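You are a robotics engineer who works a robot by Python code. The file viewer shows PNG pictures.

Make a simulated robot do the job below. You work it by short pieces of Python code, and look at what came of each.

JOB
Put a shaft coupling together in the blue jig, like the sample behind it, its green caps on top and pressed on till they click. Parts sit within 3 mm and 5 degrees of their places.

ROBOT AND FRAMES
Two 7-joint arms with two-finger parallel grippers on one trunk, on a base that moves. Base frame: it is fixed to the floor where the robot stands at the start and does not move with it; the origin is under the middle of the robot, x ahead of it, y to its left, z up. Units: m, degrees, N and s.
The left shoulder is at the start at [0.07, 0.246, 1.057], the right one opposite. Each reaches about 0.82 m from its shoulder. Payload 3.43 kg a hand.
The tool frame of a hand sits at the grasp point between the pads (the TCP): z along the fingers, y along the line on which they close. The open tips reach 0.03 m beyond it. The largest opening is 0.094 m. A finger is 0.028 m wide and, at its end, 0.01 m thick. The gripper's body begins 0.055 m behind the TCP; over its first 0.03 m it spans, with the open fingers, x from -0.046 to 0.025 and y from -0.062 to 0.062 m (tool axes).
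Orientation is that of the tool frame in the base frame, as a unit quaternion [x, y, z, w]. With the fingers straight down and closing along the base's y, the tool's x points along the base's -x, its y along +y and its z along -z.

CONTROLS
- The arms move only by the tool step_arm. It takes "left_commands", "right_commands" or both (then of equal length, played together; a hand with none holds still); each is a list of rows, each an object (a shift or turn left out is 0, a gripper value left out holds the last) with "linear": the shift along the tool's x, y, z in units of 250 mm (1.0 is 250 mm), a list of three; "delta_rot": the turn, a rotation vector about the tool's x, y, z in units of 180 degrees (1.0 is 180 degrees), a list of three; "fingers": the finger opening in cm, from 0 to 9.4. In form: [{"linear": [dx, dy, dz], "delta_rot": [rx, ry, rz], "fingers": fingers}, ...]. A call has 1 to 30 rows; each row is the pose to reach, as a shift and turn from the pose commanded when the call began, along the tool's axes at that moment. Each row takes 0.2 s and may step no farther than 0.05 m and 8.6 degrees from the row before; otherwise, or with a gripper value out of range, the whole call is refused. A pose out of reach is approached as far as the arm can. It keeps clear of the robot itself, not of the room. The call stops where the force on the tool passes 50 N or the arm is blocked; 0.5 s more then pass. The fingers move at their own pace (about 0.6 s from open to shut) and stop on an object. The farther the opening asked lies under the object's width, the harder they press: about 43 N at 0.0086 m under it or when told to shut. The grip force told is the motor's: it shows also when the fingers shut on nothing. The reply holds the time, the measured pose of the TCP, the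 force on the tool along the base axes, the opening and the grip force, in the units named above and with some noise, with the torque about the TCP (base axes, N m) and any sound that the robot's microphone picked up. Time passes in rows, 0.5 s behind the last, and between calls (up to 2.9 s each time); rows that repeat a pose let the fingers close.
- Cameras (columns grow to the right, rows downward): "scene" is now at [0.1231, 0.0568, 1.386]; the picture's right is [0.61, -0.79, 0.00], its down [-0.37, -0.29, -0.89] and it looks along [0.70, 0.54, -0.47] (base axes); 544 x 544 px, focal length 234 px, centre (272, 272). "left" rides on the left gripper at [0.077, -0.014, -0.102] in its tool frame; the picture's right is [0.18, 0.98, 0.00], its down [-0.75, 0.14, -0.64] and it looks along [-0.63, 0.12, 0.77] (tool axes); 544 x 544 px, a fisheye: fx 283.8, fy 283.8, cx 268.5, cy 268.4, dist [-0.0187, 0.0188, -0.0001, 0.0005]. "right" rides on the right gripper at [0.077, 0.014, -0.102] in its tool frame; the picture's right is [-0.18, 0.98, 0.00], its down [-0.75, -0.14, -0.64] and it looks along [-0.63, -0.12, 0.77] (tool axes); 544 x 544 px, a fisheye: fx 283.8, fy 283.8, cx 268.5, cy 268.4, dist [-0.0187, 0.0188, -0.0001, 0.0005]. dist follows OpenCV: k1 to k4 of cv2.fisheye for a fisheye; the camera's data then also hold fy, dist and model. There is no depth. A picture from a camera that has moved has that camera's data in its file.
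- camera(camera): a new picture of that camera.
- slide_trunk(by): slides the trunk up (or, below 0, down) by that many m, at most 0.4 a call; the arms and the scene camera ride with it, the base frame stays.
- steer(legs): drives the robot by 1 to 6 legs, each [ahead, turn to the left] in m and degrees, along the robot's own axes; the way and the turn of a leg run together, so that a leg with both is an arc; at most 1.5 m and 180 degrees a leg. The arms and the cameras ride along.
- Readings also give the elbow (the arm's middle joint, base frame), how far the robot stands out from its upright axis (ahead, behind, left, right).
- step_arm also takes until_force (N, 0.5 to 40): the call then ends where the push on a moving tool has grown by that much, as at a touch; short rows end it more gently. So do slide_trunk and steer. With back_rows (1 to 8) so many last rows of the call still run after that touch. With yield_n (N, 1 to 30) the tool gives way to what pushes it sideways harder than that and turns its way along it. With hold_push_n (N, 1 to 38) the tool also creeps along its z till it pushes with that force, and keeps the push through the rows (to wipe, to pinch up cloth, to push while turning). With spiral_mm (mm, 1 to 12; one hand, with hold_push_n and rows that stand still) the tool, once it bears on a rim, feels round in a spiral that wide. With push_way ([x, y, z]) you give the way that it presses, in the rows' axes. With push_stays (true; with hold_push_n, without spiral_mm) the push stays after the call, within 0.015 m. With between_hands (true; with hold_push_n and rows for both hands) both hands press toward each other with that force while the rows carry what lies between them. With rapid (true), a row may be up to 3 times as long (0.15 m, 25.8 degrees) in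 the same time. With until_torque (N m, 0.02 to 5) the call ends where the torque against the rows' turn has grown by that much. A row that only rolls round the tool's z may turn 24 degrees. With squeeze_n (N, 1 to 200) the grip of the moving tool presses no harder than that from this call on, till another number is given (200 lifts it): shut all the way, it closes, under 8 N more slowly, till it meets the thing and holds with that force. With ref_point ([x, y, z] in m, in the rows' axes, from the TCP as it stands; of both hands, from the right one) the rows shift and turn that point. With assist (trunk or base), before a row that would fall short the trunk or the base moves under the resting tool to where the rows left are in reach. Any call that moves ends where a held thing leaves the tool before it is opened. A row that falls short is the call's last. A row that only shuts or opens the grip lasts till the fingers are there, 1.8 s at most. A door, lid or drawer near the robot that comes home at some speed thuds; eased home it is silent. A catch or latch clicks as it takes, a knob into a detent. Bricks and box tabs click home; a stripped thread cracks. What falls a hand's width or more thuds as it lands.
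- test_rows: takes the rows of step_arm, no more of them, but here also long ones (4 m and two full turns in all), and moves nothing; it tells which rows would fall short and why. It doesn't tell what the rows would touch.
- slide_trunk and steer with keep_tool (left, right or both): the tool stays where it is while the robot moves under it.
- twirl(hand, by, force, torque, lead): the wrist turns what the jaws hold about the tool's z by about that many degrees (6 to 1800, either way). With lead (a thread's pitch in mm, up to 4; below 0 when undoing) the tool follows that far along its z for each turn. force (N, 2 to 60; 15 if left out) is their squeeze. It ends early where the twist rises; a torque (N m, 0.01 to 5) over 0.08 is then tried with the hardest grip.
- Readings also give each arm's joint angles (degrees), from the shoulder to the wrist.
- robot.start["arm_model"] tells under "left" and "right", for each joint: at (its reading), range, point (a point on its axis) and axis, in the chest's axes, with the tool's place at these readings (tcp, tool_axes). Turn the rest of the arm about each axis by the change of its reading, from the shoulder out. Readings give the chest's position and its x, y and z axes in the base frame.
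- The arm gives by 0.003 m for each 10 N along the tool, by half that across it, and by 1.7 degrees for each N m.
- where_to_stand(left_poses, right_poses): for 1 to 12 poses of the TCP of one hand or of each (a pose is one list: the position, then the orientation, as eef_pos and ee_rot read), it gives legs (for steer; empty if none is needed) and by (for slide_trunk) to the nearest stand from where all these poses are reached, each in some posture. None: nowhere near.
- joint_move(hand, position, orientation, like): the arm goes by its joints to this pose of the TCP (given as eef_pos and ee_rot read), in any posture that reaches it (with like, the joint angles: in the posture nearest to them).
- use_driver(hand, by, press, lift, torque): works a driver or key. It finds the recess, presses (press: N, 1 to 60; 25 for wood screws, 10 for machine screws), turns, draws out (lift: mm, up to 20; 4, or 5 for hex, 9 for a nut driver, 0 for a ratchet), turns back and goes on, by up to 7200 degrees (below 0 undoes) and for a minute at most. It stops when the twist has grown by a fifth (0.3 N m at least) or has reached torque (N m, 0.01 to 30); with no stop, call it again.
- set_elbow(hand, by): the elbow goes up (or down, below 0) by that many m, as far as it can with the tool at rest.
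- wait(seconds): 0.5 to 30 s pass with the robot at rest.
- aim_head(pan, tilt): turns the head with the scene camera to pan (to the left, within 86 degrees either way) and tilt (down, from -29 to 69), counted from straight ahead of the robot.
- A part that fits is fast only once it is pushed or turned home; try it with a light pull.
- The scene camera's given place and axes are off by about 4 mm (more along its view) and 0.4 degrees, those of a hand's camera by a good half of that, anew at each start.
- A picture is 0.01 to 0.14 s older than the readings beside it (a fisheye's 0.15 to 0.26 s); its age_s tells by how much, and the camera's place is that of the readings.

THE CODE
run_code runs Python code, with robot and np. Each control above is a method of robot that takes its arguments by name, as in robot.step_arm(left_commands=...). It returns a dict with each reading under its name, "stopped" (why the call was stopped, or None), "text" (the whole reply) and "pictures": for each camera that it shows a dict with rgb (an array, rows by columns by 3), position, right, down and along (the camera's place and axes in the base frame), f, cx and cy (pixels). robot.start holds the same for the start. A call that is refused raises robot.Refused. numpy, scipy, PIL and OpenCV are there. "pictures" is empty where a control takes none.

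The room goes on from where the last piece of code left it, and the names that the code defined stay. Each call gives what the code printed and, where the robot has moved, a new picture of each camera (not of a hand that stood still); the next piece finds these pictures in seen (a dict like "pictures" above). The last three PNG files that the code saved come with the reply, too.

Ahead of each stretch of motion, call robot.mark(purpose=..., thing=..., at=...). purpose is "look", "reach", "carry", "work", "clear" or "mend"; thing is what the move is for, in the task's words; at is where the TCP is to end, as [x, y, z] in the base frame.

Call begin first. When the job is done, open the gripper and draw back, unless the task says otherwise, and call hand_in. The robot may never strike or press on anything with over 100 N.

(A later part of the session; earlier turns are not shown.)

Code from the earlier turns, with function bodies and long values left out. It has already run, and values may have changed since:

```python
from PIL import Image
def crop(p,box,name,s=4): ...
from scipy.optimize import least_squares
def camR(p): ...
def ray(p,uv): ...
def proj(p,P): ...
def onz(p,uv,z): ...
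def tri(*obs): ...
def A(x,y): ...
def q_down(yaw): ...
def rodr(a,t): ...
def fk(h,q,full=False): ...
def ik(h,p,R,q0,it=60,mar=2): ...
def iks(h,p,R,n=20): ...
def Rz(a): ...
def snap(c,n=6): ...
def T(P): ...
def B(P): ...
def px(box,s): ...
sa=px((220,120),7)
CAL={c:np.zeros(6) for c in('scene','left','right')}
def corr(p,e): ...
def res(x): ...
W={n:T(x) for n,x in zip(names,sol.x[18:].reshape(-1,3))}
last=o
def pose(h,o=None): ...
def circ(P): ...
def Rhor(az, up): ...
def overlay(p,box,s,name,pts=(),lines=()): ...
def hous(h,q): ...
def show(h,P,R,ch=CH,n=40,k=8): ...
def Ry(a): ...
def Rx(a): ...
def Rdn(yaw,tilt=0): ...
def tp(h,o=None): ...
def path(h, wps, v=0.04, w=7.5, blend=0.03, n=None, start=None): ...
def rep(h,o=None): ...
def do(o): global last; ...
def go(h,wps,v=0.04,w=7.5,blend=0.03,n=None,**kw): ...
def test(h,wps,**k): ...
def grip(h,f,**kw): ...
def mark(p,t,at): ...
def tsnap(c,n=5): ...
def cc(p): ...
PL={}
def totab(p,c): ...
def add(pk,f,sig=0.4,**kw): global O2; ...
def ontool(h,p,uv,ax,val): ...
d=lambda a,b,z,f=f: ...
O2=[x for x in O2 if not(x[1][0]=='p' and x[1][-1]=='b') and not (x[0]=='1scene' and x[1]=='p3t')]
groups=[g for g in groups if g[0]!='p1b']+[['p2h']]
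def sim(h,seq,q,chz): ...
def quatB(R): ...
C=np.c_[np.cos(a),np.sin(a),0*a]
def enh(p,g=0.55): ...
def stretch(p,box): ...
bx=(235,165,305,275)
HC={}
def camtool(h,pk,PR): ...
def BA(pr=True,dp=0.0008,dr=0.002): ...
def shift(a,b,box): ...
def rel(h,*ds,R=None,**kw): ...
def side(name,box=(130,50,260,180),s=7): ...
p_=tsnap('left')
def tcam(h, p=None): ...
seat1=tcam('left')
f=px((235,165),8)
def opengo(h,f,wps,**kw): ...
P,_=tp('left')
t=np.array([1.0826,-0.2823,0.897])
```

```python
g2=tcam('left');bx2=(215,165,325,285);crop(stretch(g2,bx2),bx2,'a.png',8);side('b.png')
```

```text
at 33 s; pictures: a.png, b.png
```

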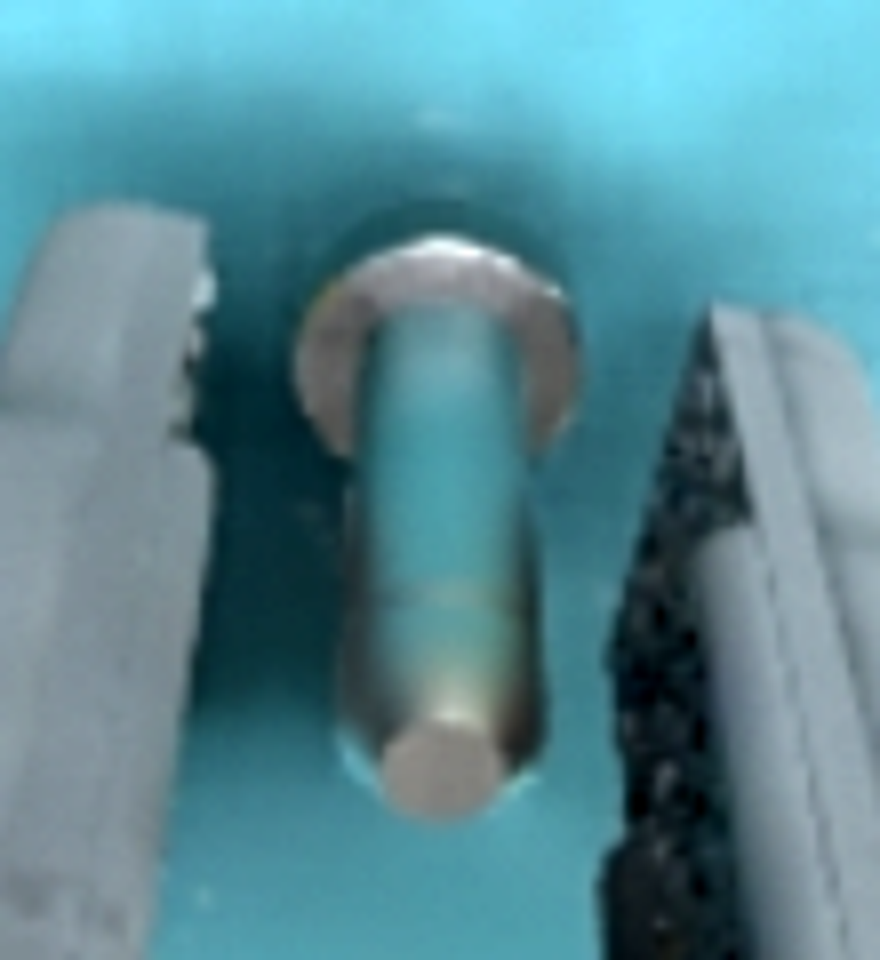

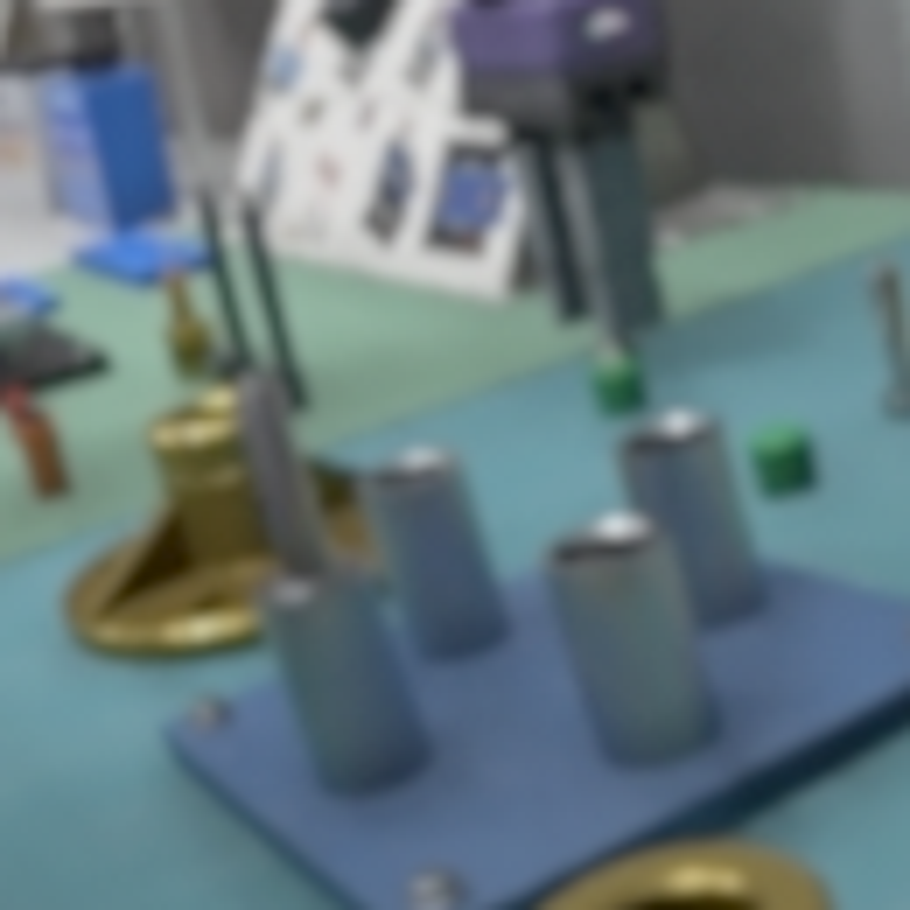

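```python
from scipy.ndimage import map_coordinates,gaussian_filter1d
def fitcirc(p,c,r,z,ang=(0,360),win=0.002,free=False,n=60,it=2):
    c=np.array(c[:2],float);a=np.radians(np.linspace(ang[0],ang[1],n));D=np.c_[np.cos(a),np.sin(a)];im=p['rgb'].astype(float)
    for k in range(it):
        t=np.linspace(-win,win,41);pts=[];ws=[]
        for d_ in D:
            X=np.c_[c+np.outer(r+t,d_),np.full(len(t),z)];uv=proj(p,X)
            pr=np.array([map_coordinates(im[:,:,j],[uv[:,1],uv[:,0]],order=1) for j in range(3)])
            g=np.linalg.norm(gaussian_filter1d(pr,0.0003/(t[1]-t[0]),axis=1,order=1,mode='nearest'),axis=0);i=g.argmax();pts.append(X[i,:2]);ws.append(g[i])
        pts=np.array(pts);ws=np.sqrt(np.array(ws)/np.median(ws)).clip(0,1.3)
        s_=least_squares(lambda x:ws*(np.linalg.norm(pts-x[:2],axis=1)-(x[2] if free else r))/0.0002,np.r_[c,r],loss='cauchy',x_scale=0.001)
        c=s_.x[:2];r=s_.x[2] if free else r;win=min(win,0.0012)
    return np.r_[c,z],r,float(np.median(np.abs(s_.fun))*0.2)
f=px(bx2[:2],8);print(onz(g2,f(443,772),0.898)-tp('left')[0],fitcirc(g2,(1.0826,-0.2823),0.0098,0.8545,(60,300),free=True))
grip('left',0)
P,_=tp('left');t=np.r_[W['postL'][:2],0.976]+[0,0.0005,0]
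mark('carry','bolt',np.r_[t[:2],0.95])
go('left',[(P+[0,0,0.085],None,None),(t+[0,0,0.005],Rdn(0),None),(t,None,None)])
```

```text
[0.0016 0.0018 0.0005] (array([ 1.0822, -0.2812,  0.8545]), np.float64(0.010149207774211253), 0.10195992907131451)
left p [ 1.0825 -0.2824  0.8972] z [ 0.002 -0.001 -1.   ] y [ 0.004  1.    -0.001] F [-0.2 -0.3  0.5] M [-0.02 -0.01 -0.01] w 0.0107 19.3 q [119.4, 16.5, 26.3, 73.2, -19.9, -66.1, 40.7] chz 1.1379 None ["left joints allow a turn about the tool's z of: [240.0, -160.0]"]
left p [ 0.8946 -0.5111  0.9766] z [ 0.002 -0.004 -1.   ] y [-0.004  1.    -0.004] F [-0.9  0.8  0. ] M [-0.   -0.01 -0.01] w 0.0107 19.3 q [145.8, -3.4, 42.2, 104.8, -11.2, -57.8, 71.6] chz 1.1374 None ["left joints allow a turn about the tool's z of: [320.0, -70.0]"]
at 37 s; pictures: scene, left
```

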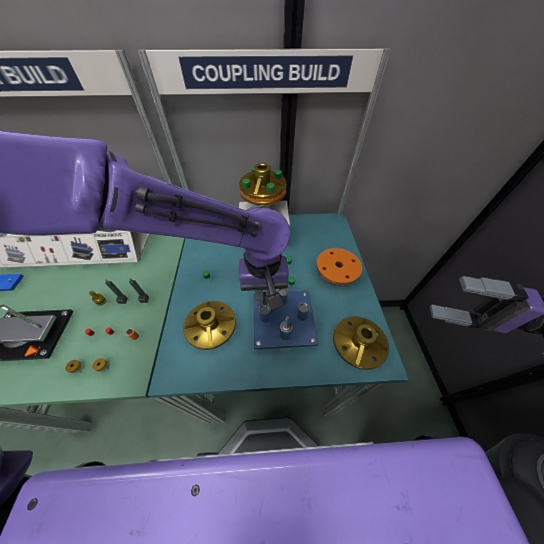

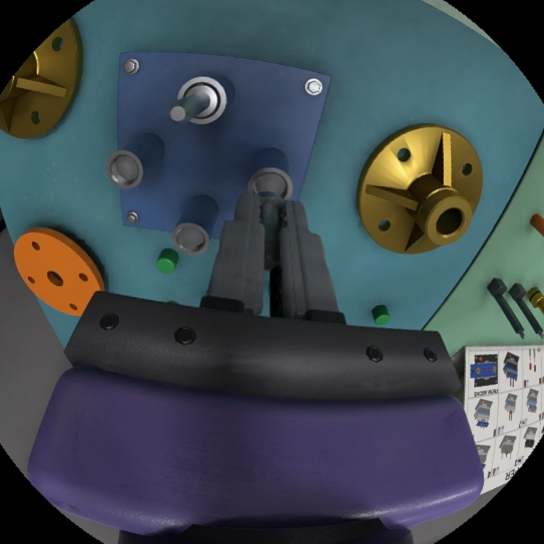

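```python
def seepost(n):
    p=tcam('left');c,r_,e=fitcirc(p,W[n],0.0148,0.9066,(75,275));P,R=tp('left')
    print('post',c,e,'from TCP axis',c-(P+0.047*R[:,2]))
    b=(230,150,310,275);overlay(stretch(p,b),b,8,'a.png',lines=[c+C*0.0148]);return c,p
c,p_=seepost('postL')
```

```text
post [ 0.8926 -0.5104  0.9066] 0.13599597584620274 from TCP axis [-0.0021  0.0009 -0.023 ]
at 37 s; pictures: a.png
```

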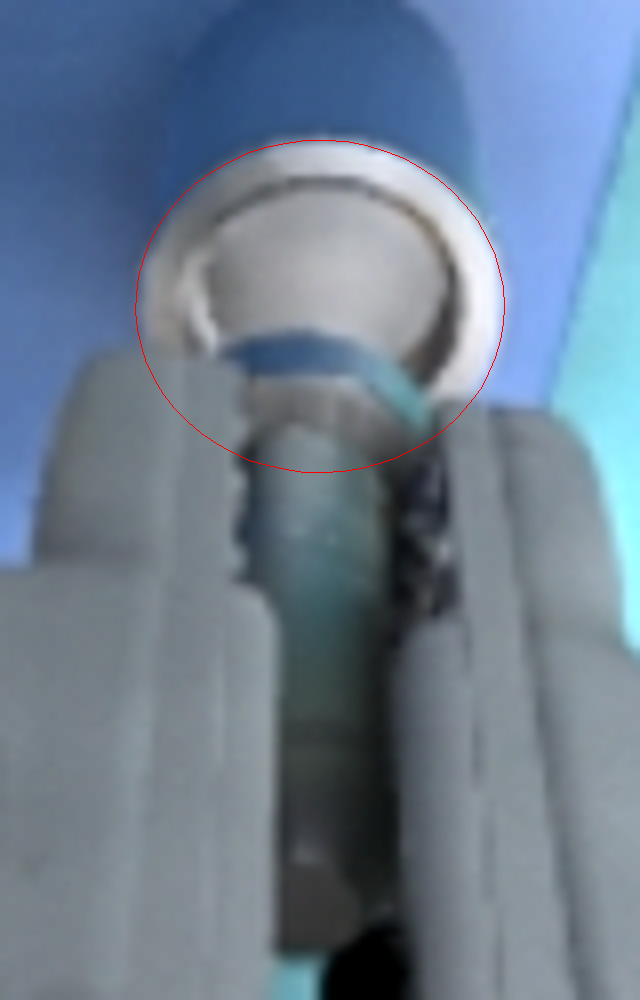

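```python
def seehead(p,dz=0.0475):
    P,R=tp('left');h,r_,e=fitcirc(p,P,0.0099,P[2]-dz,(125,220));print('head',h,e,h-P);return h
def seatbolt(c,h):
    d=c-h;P,_=tp('left');print('d',d)
    assert np.hypot(d[0],d[1])<0.005
    go('left',[(P+[d[0],d[1],-0.012],None,None),(np.r_[P[:2]+d[:2],0.943],None,None)],v=0.005,blend=0.002,until_force=9,yield_n=1.5)
seatbolt(c,seehead(p_))
crop(stretch(tsnap('left'),bx),bx,'a.png',6)
```

```text
head [ 0.8944 -0.5114  0.9291] 0.11870946572150483 [-0.0002 -0.0004 -0.0475]
d [-0.0017  0.0011 -0.0225]
left p [ 0.8925 -0.511   0.9483] z [ 0.002 -0.004 -1.   ] y [-0.004  1.    -0.004] F [1.3 0.8 1.8] M [ 0.02 -0.02  0.  ] w 0.0109 18.6 q [143.5, -5.5, 40.4, 105.4, -13.2, -53.0, 70.7] chz 1.1372 stopped in row 9 (left hand): the force on the tool changed by as much as was asked; the commanded pose now lies on the row's line, as far along as the tool got ["left joints allow a turn about the tool's z of: [320.0, -50.0]", "stopped in row 9 (left hand): the force on the tool changed by as much as was asked; the commanded pose now lies on the row's line, as far along as the tool got"]
at 39 s; pictures: scene, left, a.png
```

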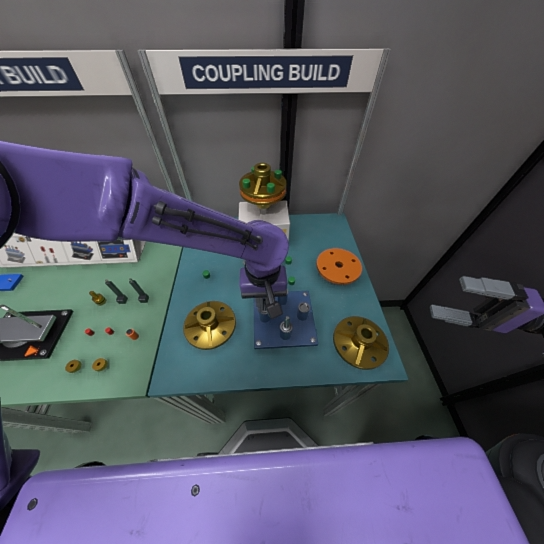

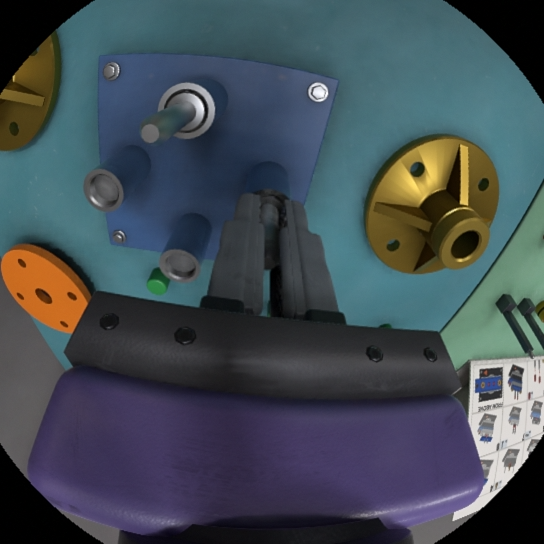

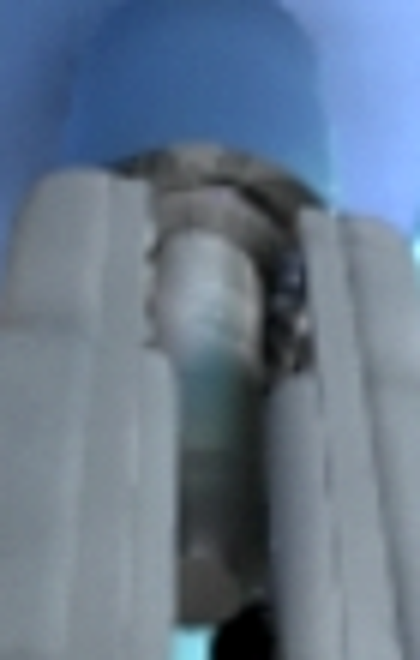

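```python
PL['f']=tsnap('left')
X,e=tri((cc(PL['1scene']),sa(290,108)),(cc(PL['r2']),(240+(900-140)/10,180+395/10)));print('sample hub top',X,e)
assert X[0]>1.218
P,_=tp('left');t=np.array([1.0932,-0.4590,0.897])
mark('clear','bolt',P+[0,0,0.05]);grip('left',3.0)
mark('reach','bolt',t)
go('left',[(P+[0,0,0.06],None,None),(t+[-0.002,0,0.065],Rdn(0),None),(t,None,None)],blend=0.025)
```

```text
sample hub top [ 1.2281 -0.5213  1.0965] [0.0023, 0.0023]
left p [ 0.8925 -0.5113  0.9481] z [ 0.002 -0.004 -1.   ] y [-0.004  1.    -0.004] F [ 0.3 -1.2  0.5] M [-0.01  0.01  0.04] w 0.0296 0.0 q [143.4, -5.6, 40.4, 105.3, -13.2, -53.0, 70.7] chz 1.1373 None ["left joints allow a turn about the tool's z of: [320.0, -50.0]"]
left p [ 1.0918 -0.4563  0.8988] z [ 0.002 -0.001 -1.   ] y [-0.004  1.    -0.001] F [-0.   0.2 -0.6] M [ 0.    0.04 -0.01] w 0.0296 0.1 q [111.3, -5.9, 31.7, 54.8, -10.3, -73.9, 53.9] chz 1.1375 None ["left joints allow a turn about the tool's z of: [250.0, -130.0]"]
at 43 s; pictures: scene, left
```

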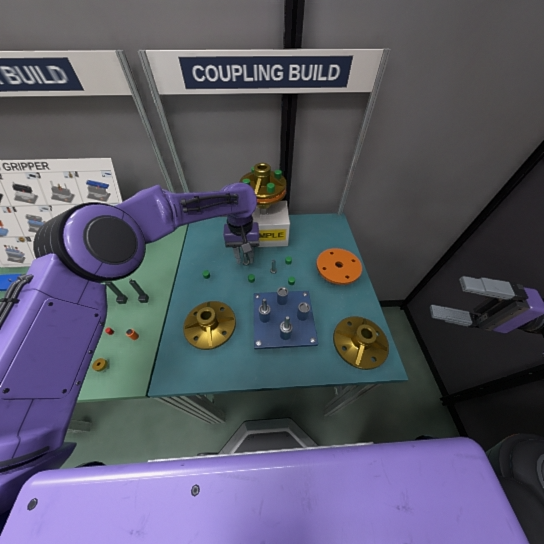

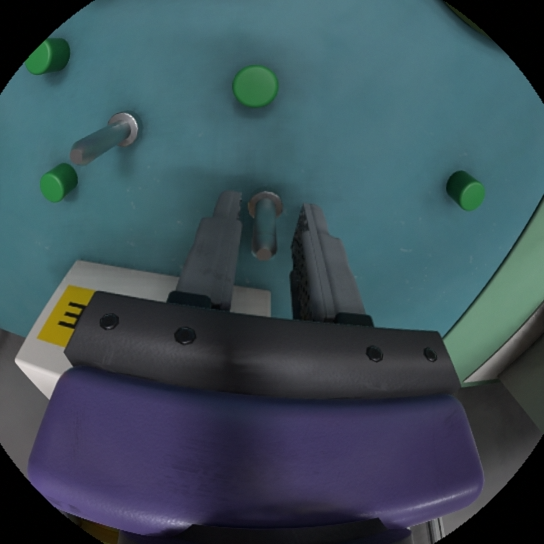

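```python
PL['g']=tsnap('left');g3=tcam('left',PL['g'])
grip('left',0)
P,_=tp('left');zg=P[2];t=np.r_[W['postR'][:2],0.977]+[0,0.0008,0]
mark('carry','bolt',np.r_[t[:2],0.95])
go('left',[(P+[-0.003,0,0.08],None,None),(t+[0,0,0.004],Rdn(0),None),(t,None,None)])
```

```text
left p [ 1.0921 -0.4567  0.8992] z [ 0.003 -0.002 -1.   ] y [-0.004  1.    -0.002] F [-0.8  0.4  1.1] M [ 0.01 -0.03 -0.01] w 0.0106 21.7 q [111.3, -6.0, 31.7, 54.5, -10.2, -74.1, 53.9] chz 1.1376 None ["left joints allow a turn about the tool's z of: [250.0, -130.0]"]
left p [ 0.8917 -0.6111  0.9766] z [-0.001  0.003 -1.   ] y [0.002 1.    0.003] F [ 0.2 -0.1 -1.4] M [-0.02 -0.01  0.02] w 0.0105 21.1 q [136.1, -14.3, 51.1, 86.5, -11.6, -68.2, 83.4] chz 1.1371 None ["left joints allow a turn about the tool's z of: [320.0, 0.0]"]
at 47 s; pictures: scene, left
```

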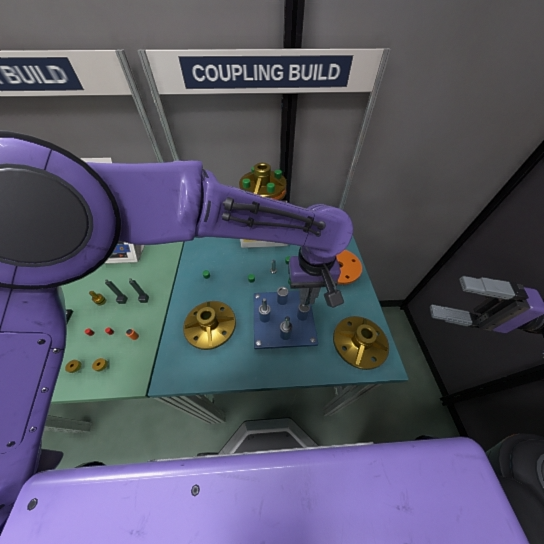

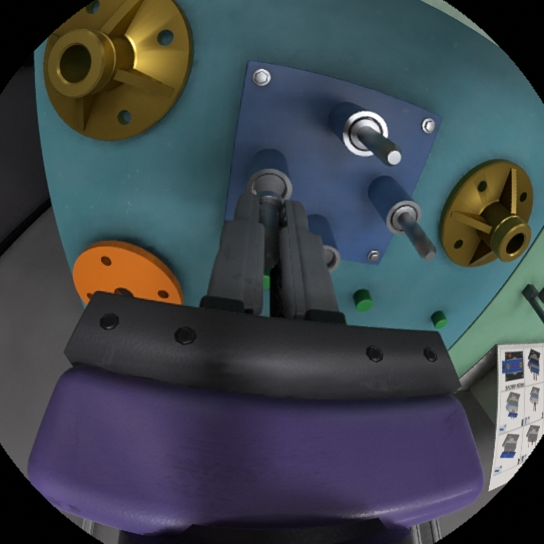

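```python
c,p_=seepost('postR');h_=seehead(p_,zg-0.8497);print(c-h_);PL['h']=tsnap('left')
```

```text
post [ 0.8921 -0.6131  0.9066] 0.33917264073859466 from TCP axis [ 0.0004 -0.0021 -0.023 ]
head [ 0.8918 -0.6109  0.9271] 0.09449849007892866 [ 0.      0.0002 -0.0495]
[ 0.0004 -0.0022 -0.0205]
at 47 s; pictures: a.png
```

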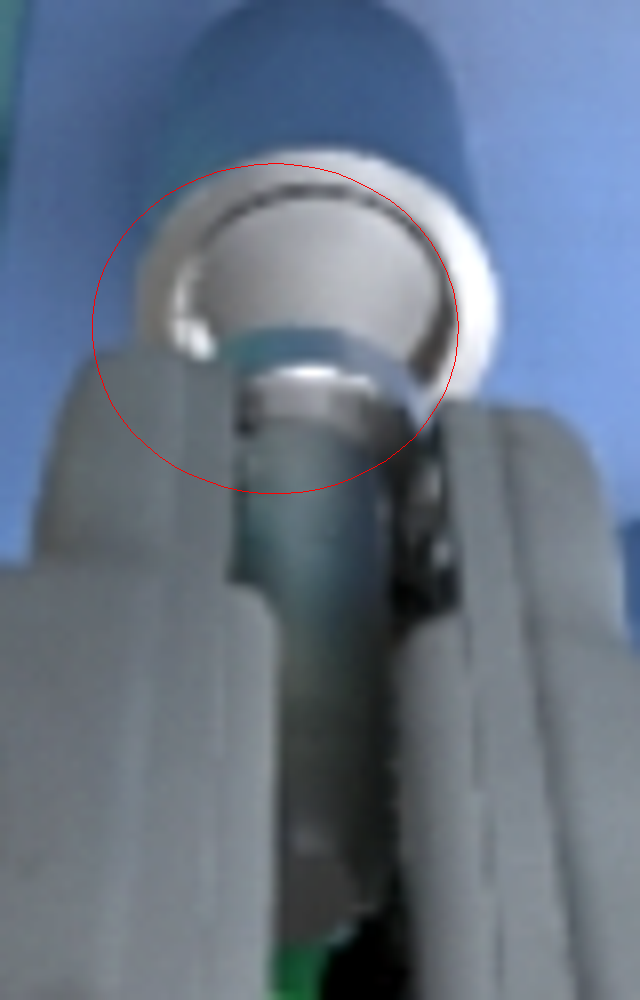

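```python
def seepost(n,p=None):
    p=p or tcam('left');P,R=tp('left')
    fits=[fitcirc(p,W[n]+[a_,b_,0],0.0148,0.9066,(80,270),win=0.0015) for a_ in(-.002,0,.002) for b_ in(-.002,0,.002)]
    c,r_,e=min(fits,key=lambda x:x[2])
    print('post',c,e,'from TCP axis',c-(P+0.047*R[:,2]))
    b=(230,150,310,275);overlay(stretch(p,b),b,6,'a.png',lines=[c+C*0.0148]);return c,p,e
c,p_,e=seepost('postR',p_);cm=onz(p_,px((230,150),8)(317,315),0.9066);print(cm)
assert np.linalg.norm(cm-c)<0.001
seatbolt(c,h_)
crop(stretch(tsnap('left'),bx),bx,'b.png',6)
```

```text
post [ 0.8904 -0.6103  0.9066] 0.05175154342504288 from TCP axis [-0.0013  0.0007 -0.023 ]
[ 0.8899 -0.6101  0.9066]
d [-0.0014  0.0006 -0.0205]
left p [ 0.8916 -0.61    0.9494] z [-0.002  0.001 -1.   ] y [0.003 1.    0.001] F [0.9 0.8 0.2] M [-0.   -0.04 -0.02] w 0.0105 21.4 q [134.3, -15.8, 49.2, 87.1, -13.3, -64.3, 82.3] chz 1.1371 stopped in row 8 (left hand): the force on the tool changed by as much as was asked; the commanded pose now lies on the row's line, as far along as the tool got ["left joints allow a turn about the tool's z of: [320.0, 0.0]", "stopped in row 8 (left hand): the force on the tool changed by as much as was asked; the commanded pose now lies on the row's line, as far along as the tool got"]
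at 49 s; pictures: scene, left, a.png, b.png
```

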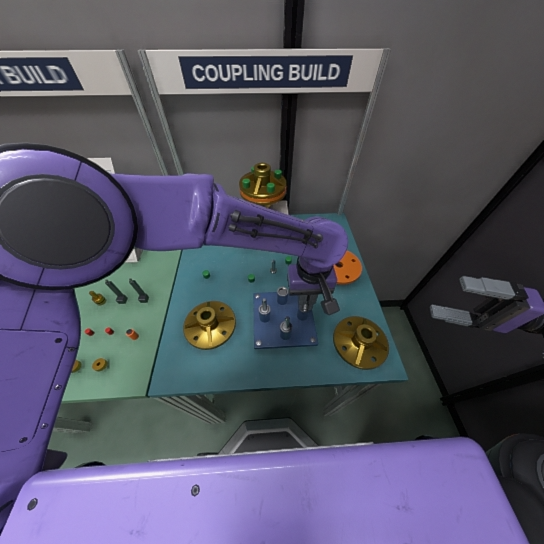

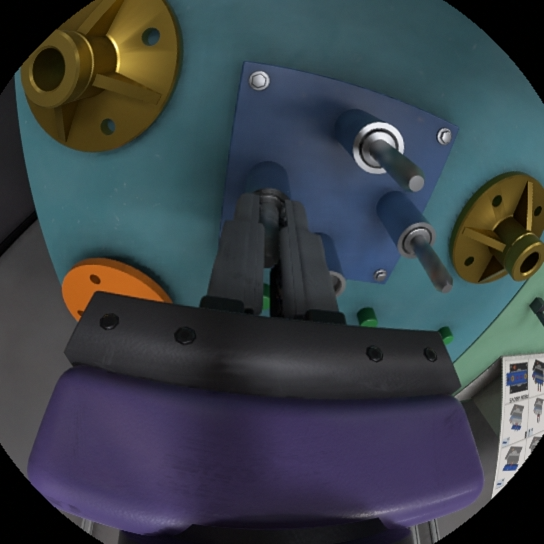

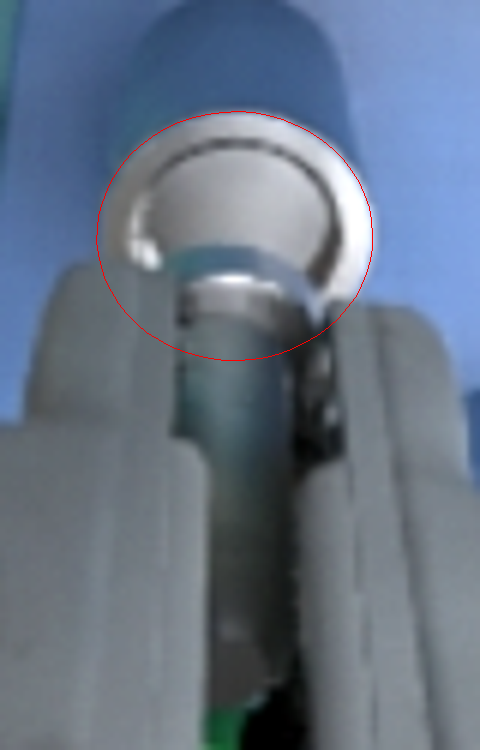

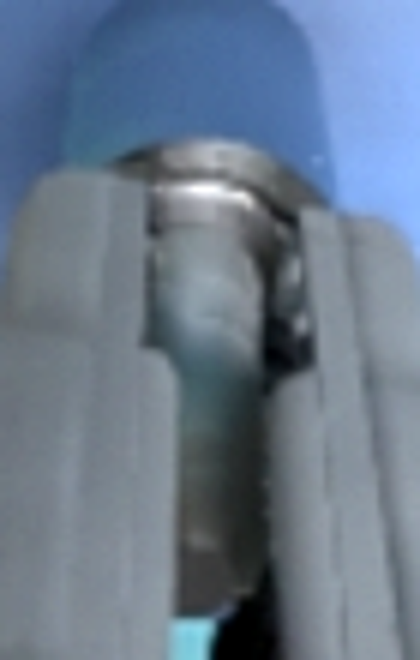

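```python
PL['i']=tsnap('left')
P,_=tp('left');t=np.array([1.0574,-0.5453,0.897])
mark('clear','bolt',P+[0,0,0.05]);grip('left',3.0)
mark('reach','bolt',t)
go('left',[(P+[0,0,0.06],None,None),(t+[-0.002,0,0.065],Rdn(0),None),(t,None,None)],blend=0.025)
```

```text
left p [ 0.8916 -0.6104  0.9492] z [-0.002  0.001 -1.   ] y [0.003 1.    0.001] F [0.5 0.1 0.8] M [0.01 0.01 0.  ] w 0.0296 0.0 q [134.2, -15.9, 49.2, 87.0, -13.3, -64.3, 82.3] chz 1.1371 None ["left joints allow a turn about the tool's z of: [320.0, 0.0]"]
left p [ 1.0567 -0.5458  0.8985] z [-0.001  0.003 -1.   ] y [0.003 1.    0.003] F [-0.4 -0.6 -0.2] M [ 0.01 -0.    0.01] w 0.0296 0.0 q [108.9, -13.6, 39.4, 51.7, -14.7, -77.4, 65.4] chz 1.1373 None ["left joints allow a turn about the tool's z of: [260.0, -90.0]"]
at 51 s; pictures: scene, left
```

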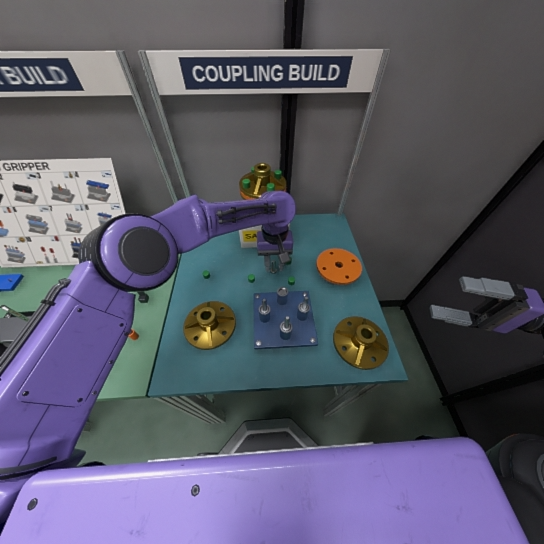

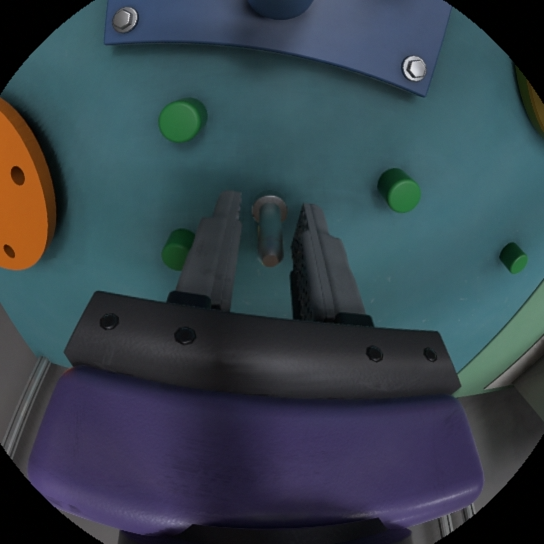

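```python
PL['j']=tsnap('left')
grip('left',0)
P,_=tp('left');zg=P[2];t=np.r_[W['postB'][:2],0.977]+[-0.0005,0.001,0]
mark('carry','bolt',np.r_[t[:2],0.95])
go('left',[(P+[-0.003,0,0.08],None,None),(t+[0,0,0.004],Rdn(0),None),(t,None,None)])
```

```text
left p [ 1.0571 -0.5456  0.8987] z [-0.001  0.003 -1.   ] y [0.003 1.    0.003] F [0.4 0.5 0.1] M [-0.03 -0.01  0.01] w 0.0106 20.3 q [108.9, -13.7, 39.3, 51.5, -14.6, -77.5, 65.3] chz 1.1373 None ["left joints allow a turn about the tool's z of: [260.0, -90.0]"]
left p [ 0.9421 -0.5612  0.978 ] z [-0.    -0.004 -1.   ] y [-0.003  1.    -0.004] F [ 0.2  0.3 -0.2] M [ 0.04 -0.   -0.01] w 0.0105 20.1 q [133.7, -7.8, 46.4, 85.7, -13.2, -69.2, 76.9] chz 1.1374 None ["left joints allow a turn about the tool's z of: [310.0, -40.0]"]
at 55 s; pictures: scene, left
```

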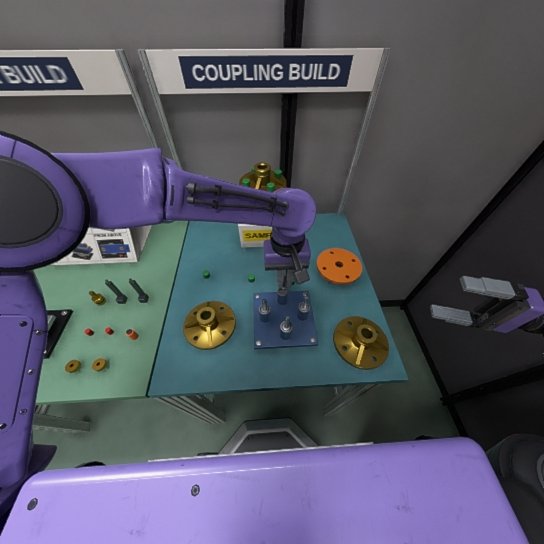

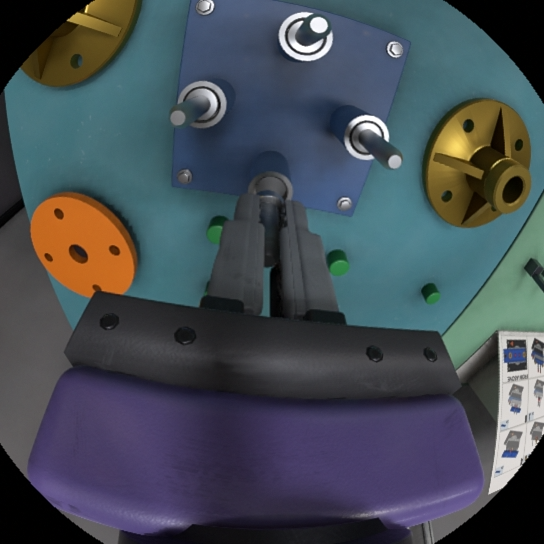

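```python
PL['k']=tsnap('left');c,p_,e=seepost('postB');h_=seehead(p_,zg-0.8497);print(c-h_)
assert e<0.16
seatbolt(c,h_)
crop(stretch(tsnap('left'),bx),bx,'b.png',6)
```

```text
post [ 0.9427 -0.56    0.9066] 0.06470747500689204 from TCP axis [ 0.0006  0.0015 -0.0244]
head [ 0.9416 -0.5615  0.929 ] 0.09389188034515751 [-0.0005 -0.0003 -0.049 ]
[ 0.0011  0.0015 -0.0224]
d [ 0.0011  0.0015 -0.0224]
left p [ 0.9443 -0.5602  0.9493] z [-0.001 -0.002 -1.   ] y [-0.003  1.    -0.002] F [-1.5  0.5  0.4] M [ 0.08  0.05 -0.01] w 0.0105 20.4 q [131.3, -9.2, 44.5, 85.6, -14.8, -65.7, 75.6] chz 1.1352 stopped in row 9 (left hand): the force on the tool changed by as much as was asked; the commanded pose now lies on the row's line, as far along as the tool got ["left joints allow a turn about the tool's z of: [310.0, -40.0]", "stopped in row 9 (left hand): the force on the tool changed by as much as was asked; the commanded pose now lies on the row's line, as far along as the tool got"]
at 57 s; pictures: scene, left, a.png, b.png
```

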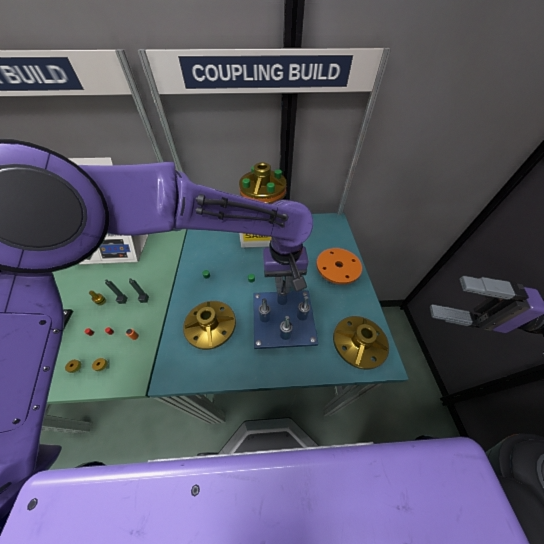

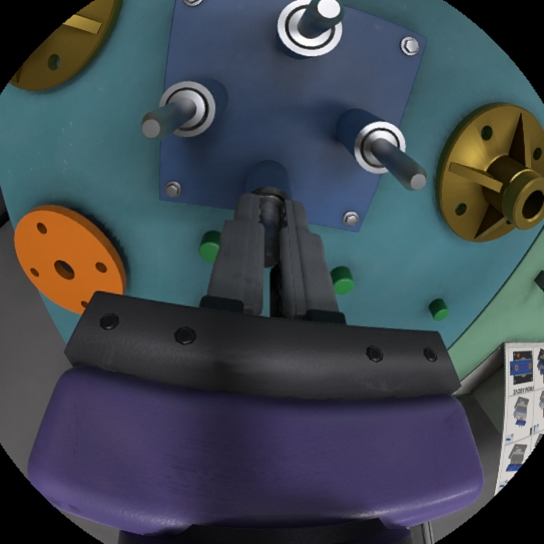

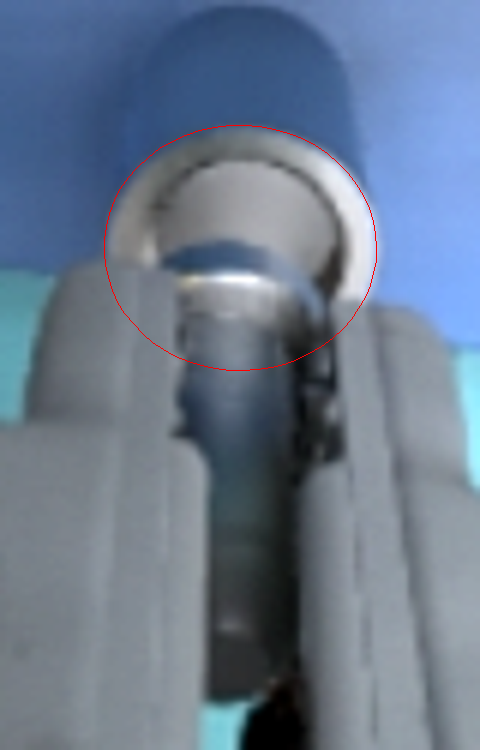

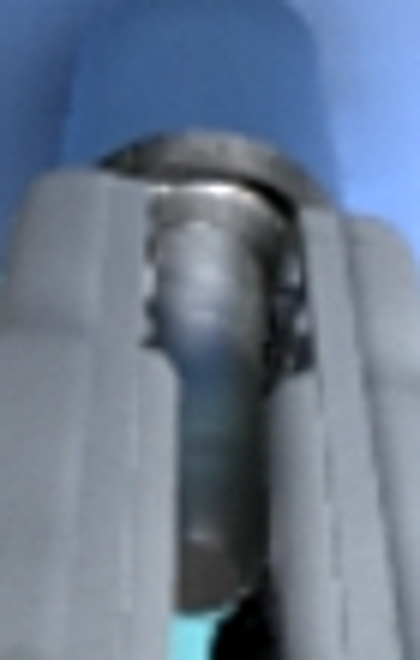

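```python
PL['l']=tsnap('left')
RAD={**{k:0.0148 for k in('postF','postL','postR','postB')},**{k:0.0063 for k in('hL1','hL2','hL3','hR1','hR2','hR3','d1','d2','d3')},'dC':0.0135,'hubL':0.014,'hubR':0.014}
def bestfit(p,c,r,z,ang=(0,360),sp=0.0015,free=False):
    fits=[fitcirc(p,np.array(c[:2])+[a_,b_],r,z,ang,win=0.0018,n=36,free=free) for a_,b_ in((0,0),(sp,sp),(-sp,sp),(sp,-sp),(-sp,-sp))]
    return min(fits,key=lambda x:x[2])
def auto(pk,names):
    p=cc(PL[pk])
    for n in names:
        c,r_,e=bestfit(p,W[n],RAD[n],W[n][2]);c,r_,e=fitcirc(p,c,r_,c[2],win=0.001,free=True)
        print(pk,n,((c-W[n])*1000)[:2].round(1),round(r_*1000,2),round(e,2))
        if e<0.2: add(pk,lambda x,y:(x,y),0.25,**{n:proj(p,c)})
auto('f',['postF','postR','postB','hL1','hL2','hL3','hR1','d1','d3','dC'])
auto('h',['postF','postL','hR1','hR2','d1','d3','hL2','hL3'])
auto('i',['postF','postL','hR1','hR2','d1','hL2','hL3'])
auto('k',['postF','postL','postR','hR1','d1','d2','d3','dC','hL1','hL2','hL3'])
auto('l',['postL','postR','hR1','d1','d2','d3','dC','hL2','hL3'])
auto('e',['postR','hR1','hR2','hR3','hL1','hL2','hL3','d1'])
auto('j',['d3'])
crop(PL['j'],(0,0,544,290),'a.png',3);crop(PL['g'],(0,0,544,290),'b.png',3)
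```

```text
f postF [-0.6  1. ] 14.8 0.05
f postR [-0.3  0.5] 14.62 0.05
f postB [0.3 0.8] 14.65 0.08
f hL1 [-0.7  3. ] 6.27 0.11
f hL2 [-0.7  2.2] 6.4 0.13
f hL3 [-0.5  1.7] 6.17 0.06
f hR1 [-1.2  1.3] 6.33 0.12
f d1 [-1.7  2.1] 6.3 0.14
f d3 [-2.   2.5] 6.22 0.11
f dC [-2.8  1.9] 13.29 0.19
h postF [-1.5  1.3] 14.63 0.05
h postL [-1.8  0.8] 14.48 0.1
h hR1 [-1.5  2. ] 6.26 0.07
h hR2 [-0.9  1.5] 6.32 0.06
h d1 [-3.4  3.8] 6.1 0.12
h d3 [-4.5  2.7] 6.0 0.13
h hL2 [-1.9 -0.6] 6.22 0.13
h hL3 [-2.7 -0.9] 6.08 0.12
i postF [-0.1  3.5] 14.75 0.05
i postL [0.3 3.4] 14.62 0.13
i hR1 [-0.7  3.4] 6.28 0.07
i hR2 [-0.2  3.2] 6.32 0.06
i d1 [-2.9  4.9] 5.99 0.11
i hL2 [-0.2  3.2] 6.28 0.14
i hL3 [-0.   2.2] 6.14 0.11
k postF [0.5 1.7] 14.75 0.06
k postL [0.7 1.8] 14.73 0.05
k postR [0.7 1.5] 14.67 0.05
k hR1 [0.5 1.5] 6.29 0.12
k d1 [-0.3  3.8] 6.15 0.11
k d2 [-1.9  5. ] 6.19 0.16
k d3 [-0.8  3.3] 6.17 0.12
k dC [-0.1  2.1] 13.03 0.19
k hL1 [0.5 1.9] 6.25 0.1
k hL2 [0.5 1.5] 6.33 0.08
k hL3 [0.5 1.2] 6.17 0.08
l postL [-0.4  2.4] 14.86 0.06
l postR [-0.4  1. ] 14.81 0.05
l hR1 [-1.  1.] 6.32 0.1
l d1 [-1.5  4.2] 6.13 0.13
l d2 [ 3.2 -3.6] 6.39 0.18
l d3 [-1.8  3.2] 6.15 0.09
l dC [-2.1  3.2] 12.97 0.13
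l hL2 [-1.1  3.1] 6.34 0.09
l hL3 [-0.4  2.4] 6.26 0.1
e postR [ 2.8 -1. ] 14.88 0.11
e hR1 [ 1.4 -2.2] 6.32 0.1
e hR2 [ 1. -2.] 6.43 0.09
e hR3 [ 0.8 -2.8] 6.37 0.11
e hL1 [0.5 0.9] 6.22 0.1
e hL2 [0.7 0.5] 6.23 0.11
e hL3 [1.  0.5] 6.03 0.12
e d1 [ 1.4 -0.7] 6.17 0.21
j d3 [2.2 4.5] 5.89 0.2
at 57 s; pictures: a.png, b.png
```

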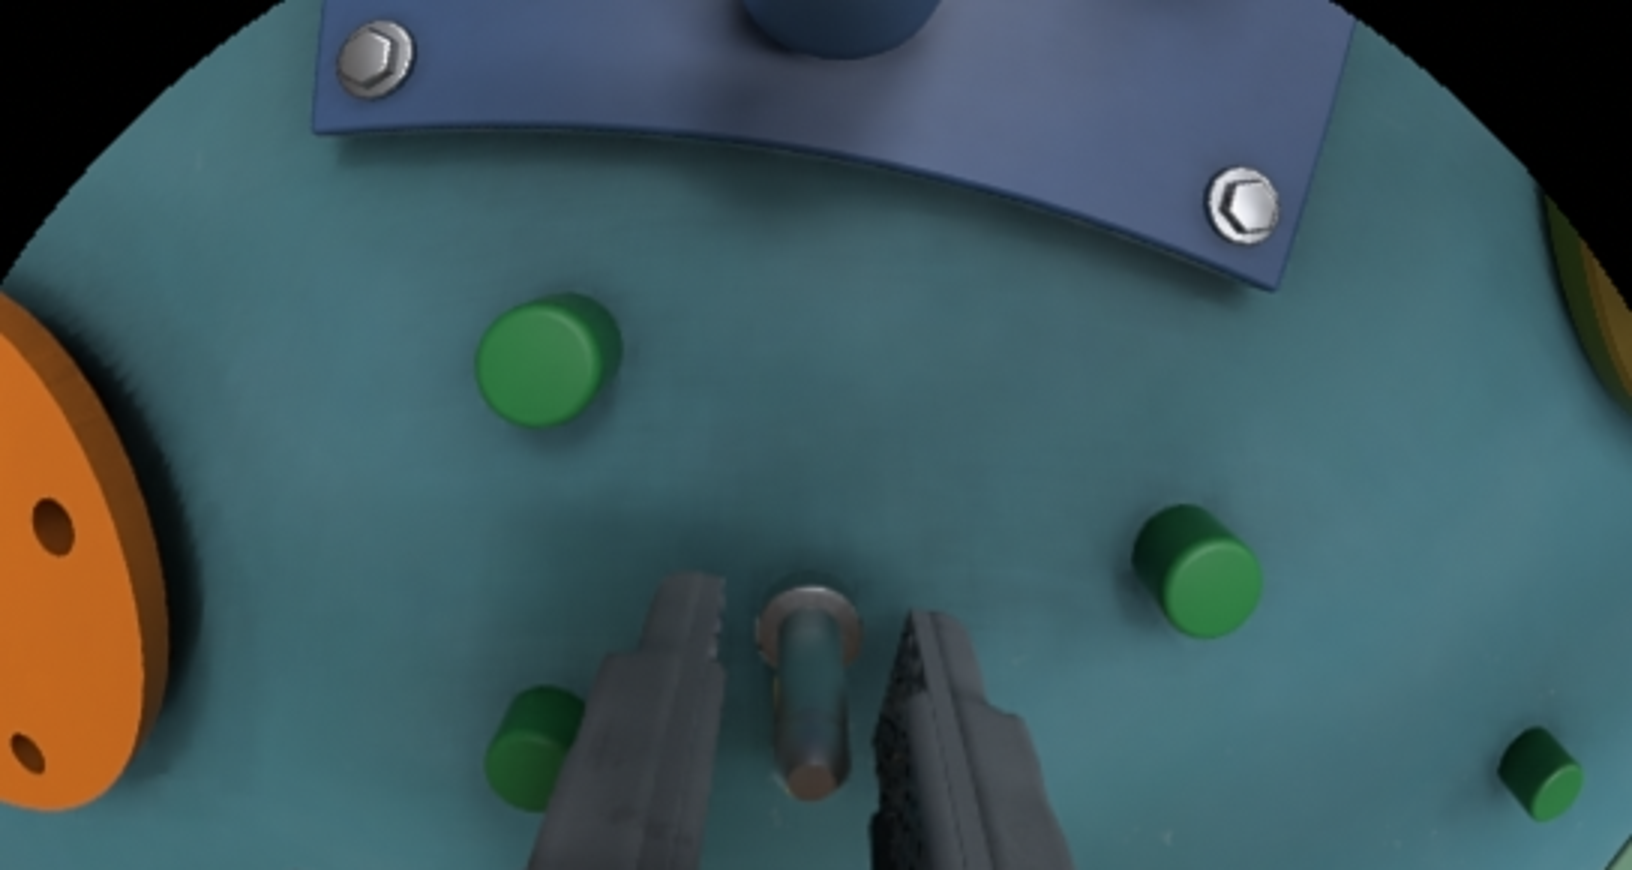

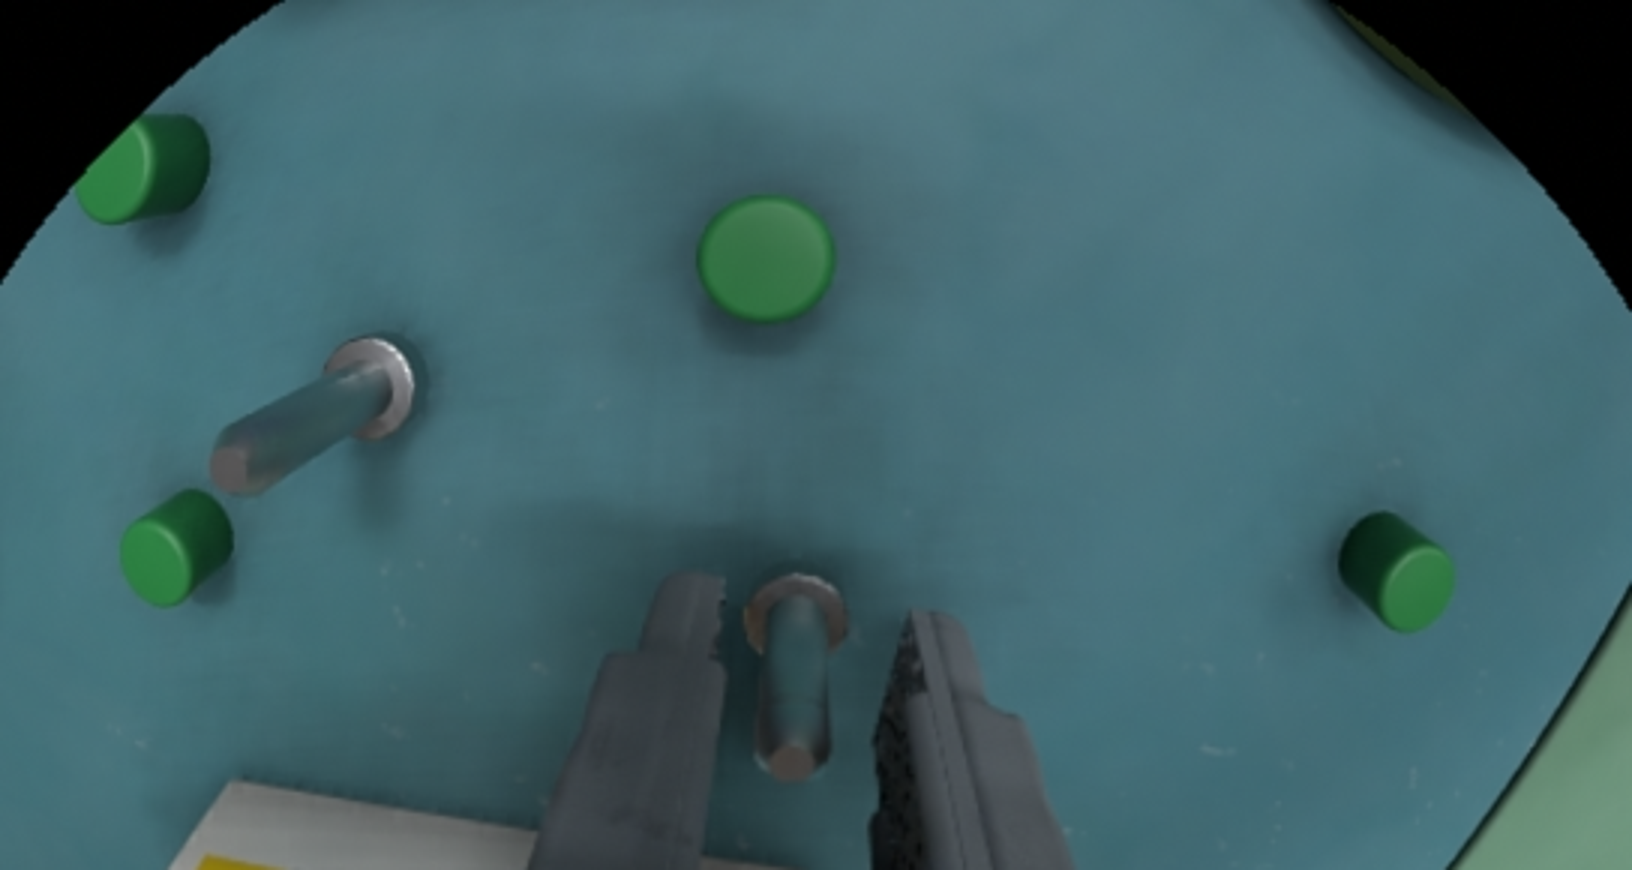

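```python
O2=[x for x in O2 if not(x[0]=='l' and x[1]=='d2') and x[0] not in('a','b0') and x[1]!='p2h']
groups=[g for g in groups if g!=['p2h']]
f=px((0,0),3)
add('j',f,c3=(535,364),c2=(1212,590),c1=(1555,790),sBR=(363,60),sBL=(1253,206),d3=(53,526),p4t=(811,779))
add('g',f,c2=(766,259),c4=(153,563),c1=(1417,588),p4t=(231,469),p3t=(792,762),bBR=(233,782))
BA(dp=0.001)
pj=cc(PL['j'])
top=[onz(pj,f(*x),W['d3'][2]) for x in[(0,338),(80,450),(130,580),(141,680),(120,775),(50,809)]];cD,rD=circ(top);print('disc',cD,rD)
for x in[(60,340),(125,450),(160,570),(166,650)]:
    zs=np.arange(0.85,0.88,0.0002);print(zs[np.argmin([abs(np.linalg.norm(onz(pj,f(*x),z)[:2]-cD)-rD) for z in zs])],end=' ')
crop(enh(PL['j'],0.4),(0,85,90,280),'a.png',5)
```

```text
cost 111.77635592906992 174
[[ 0.002  -0.0005  0.002  -0.0072  0.0016 -0.0082]
 [ 0.0001 -0.0005  0.0035  0.0007 -0.0029  0.0007]
 [ 0.0008  0.0003 -0.0051  0.0008  0.0047  0.0001]]
1left [ 0.4 -0.2  0.2  2.8  0.6  0.6]; 1right [ 0.3  0.1 -0.5  0.4  2.2  0. ]; 1scene [ 0.2 -0.1  0.1 -1.   0.3 -1. ]; c [ 0.2 -0.7 -0.1  0.8 -0.2  2.3]; d [ 1.5  0.6  1.1 -0.2  0.3  0.3]; e [ 1.4 -1.3  1.4 -0.1  1.1  2.7]; f [-0.5 -0.   1.4  1.2  0.5 -1.2]; g [-0.3  2.2 -2.8 -0.8  0.2 -1.8]; h [-0.3  1.4 -0.3 -0.3  0.3  2.3]; i [-1.4 -0.2 -0.3 -0.4 -0.1 -1.7]; j [-0.8  0.2 -1.1 -0.7 -2.  -1.7]; k [-0.1 -1.  -0.6  0.1 -0.3  0.2]; l [ 0.1 -0.7  0.8 -1.6 -2.6 -1.1]; 
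postF[ 0.8413 -0.5607  0.9085] postL[ 0.8914 -0.5107  0.9083] postR[ 0.8912 -0.6109  0.9084] postB[ 0.9411 -0.561   0.9084]
sFL[ 0.8232 -0.4928  0.8649] sFR[ 0.8229 -0.6284  0.8649] sBL[ 0.9588 -0.493   0.8649] sBR[ 0.9588 -0.6296  0.8648]
hubL[ 0.8852 -0.3653  0.905 ] hubR[ 0.8148 -0.7494  0.905 ]
hL1[ 0.8449 -0.3352  0.8609] hL2[ 0.855  -0.4051  0.8609] hL3[ 0.9249 -0.3955  0.8607] hR1[ 0.862  -0.7324  0.8608] hR2[ 0.7981 -0.7024  0.8608] hR3[ 0.768  -0.7665  0.8608]
dC[ 1.0502 -0.7472  0.8757] d1[ 1.0017 -0.7591  0.8758] d2[ 1.0625 -0.7946  0.8757] d3[ 1.037  -0.698   0.8757]
c1[ 1.0477 -0.3386  0.8648] c2[ 1.0258 -0.4757  0.865 ] c3[ 1.009  -0.5964  0.8649] c4[ 1.0901 -0.5954  0.8649]
p1t[ 1.0789 -0.2838  0.9   ] p2t[ 1.0238 -0.2849  0.9   ] p3t[ 1.0919 -0.459   0.9   ] p4t[ 1.0555 -0.5446  0.9   ]
bBL[ 1.1638 -0.443   0.8505] bBR[ 1.1624 -0.6002  0.8505]
  bad 1right c1 [-0.5821  1.0087]
  bad c sFL [ 1.079  -0.2093]
disc [ 1.0497 -0.742 ] 0.06613580161665249
0.8637999999999985 0.8649999999999983 0.8657999999999982 0.8665999999999981
at 57 s; pictures: a.png
```

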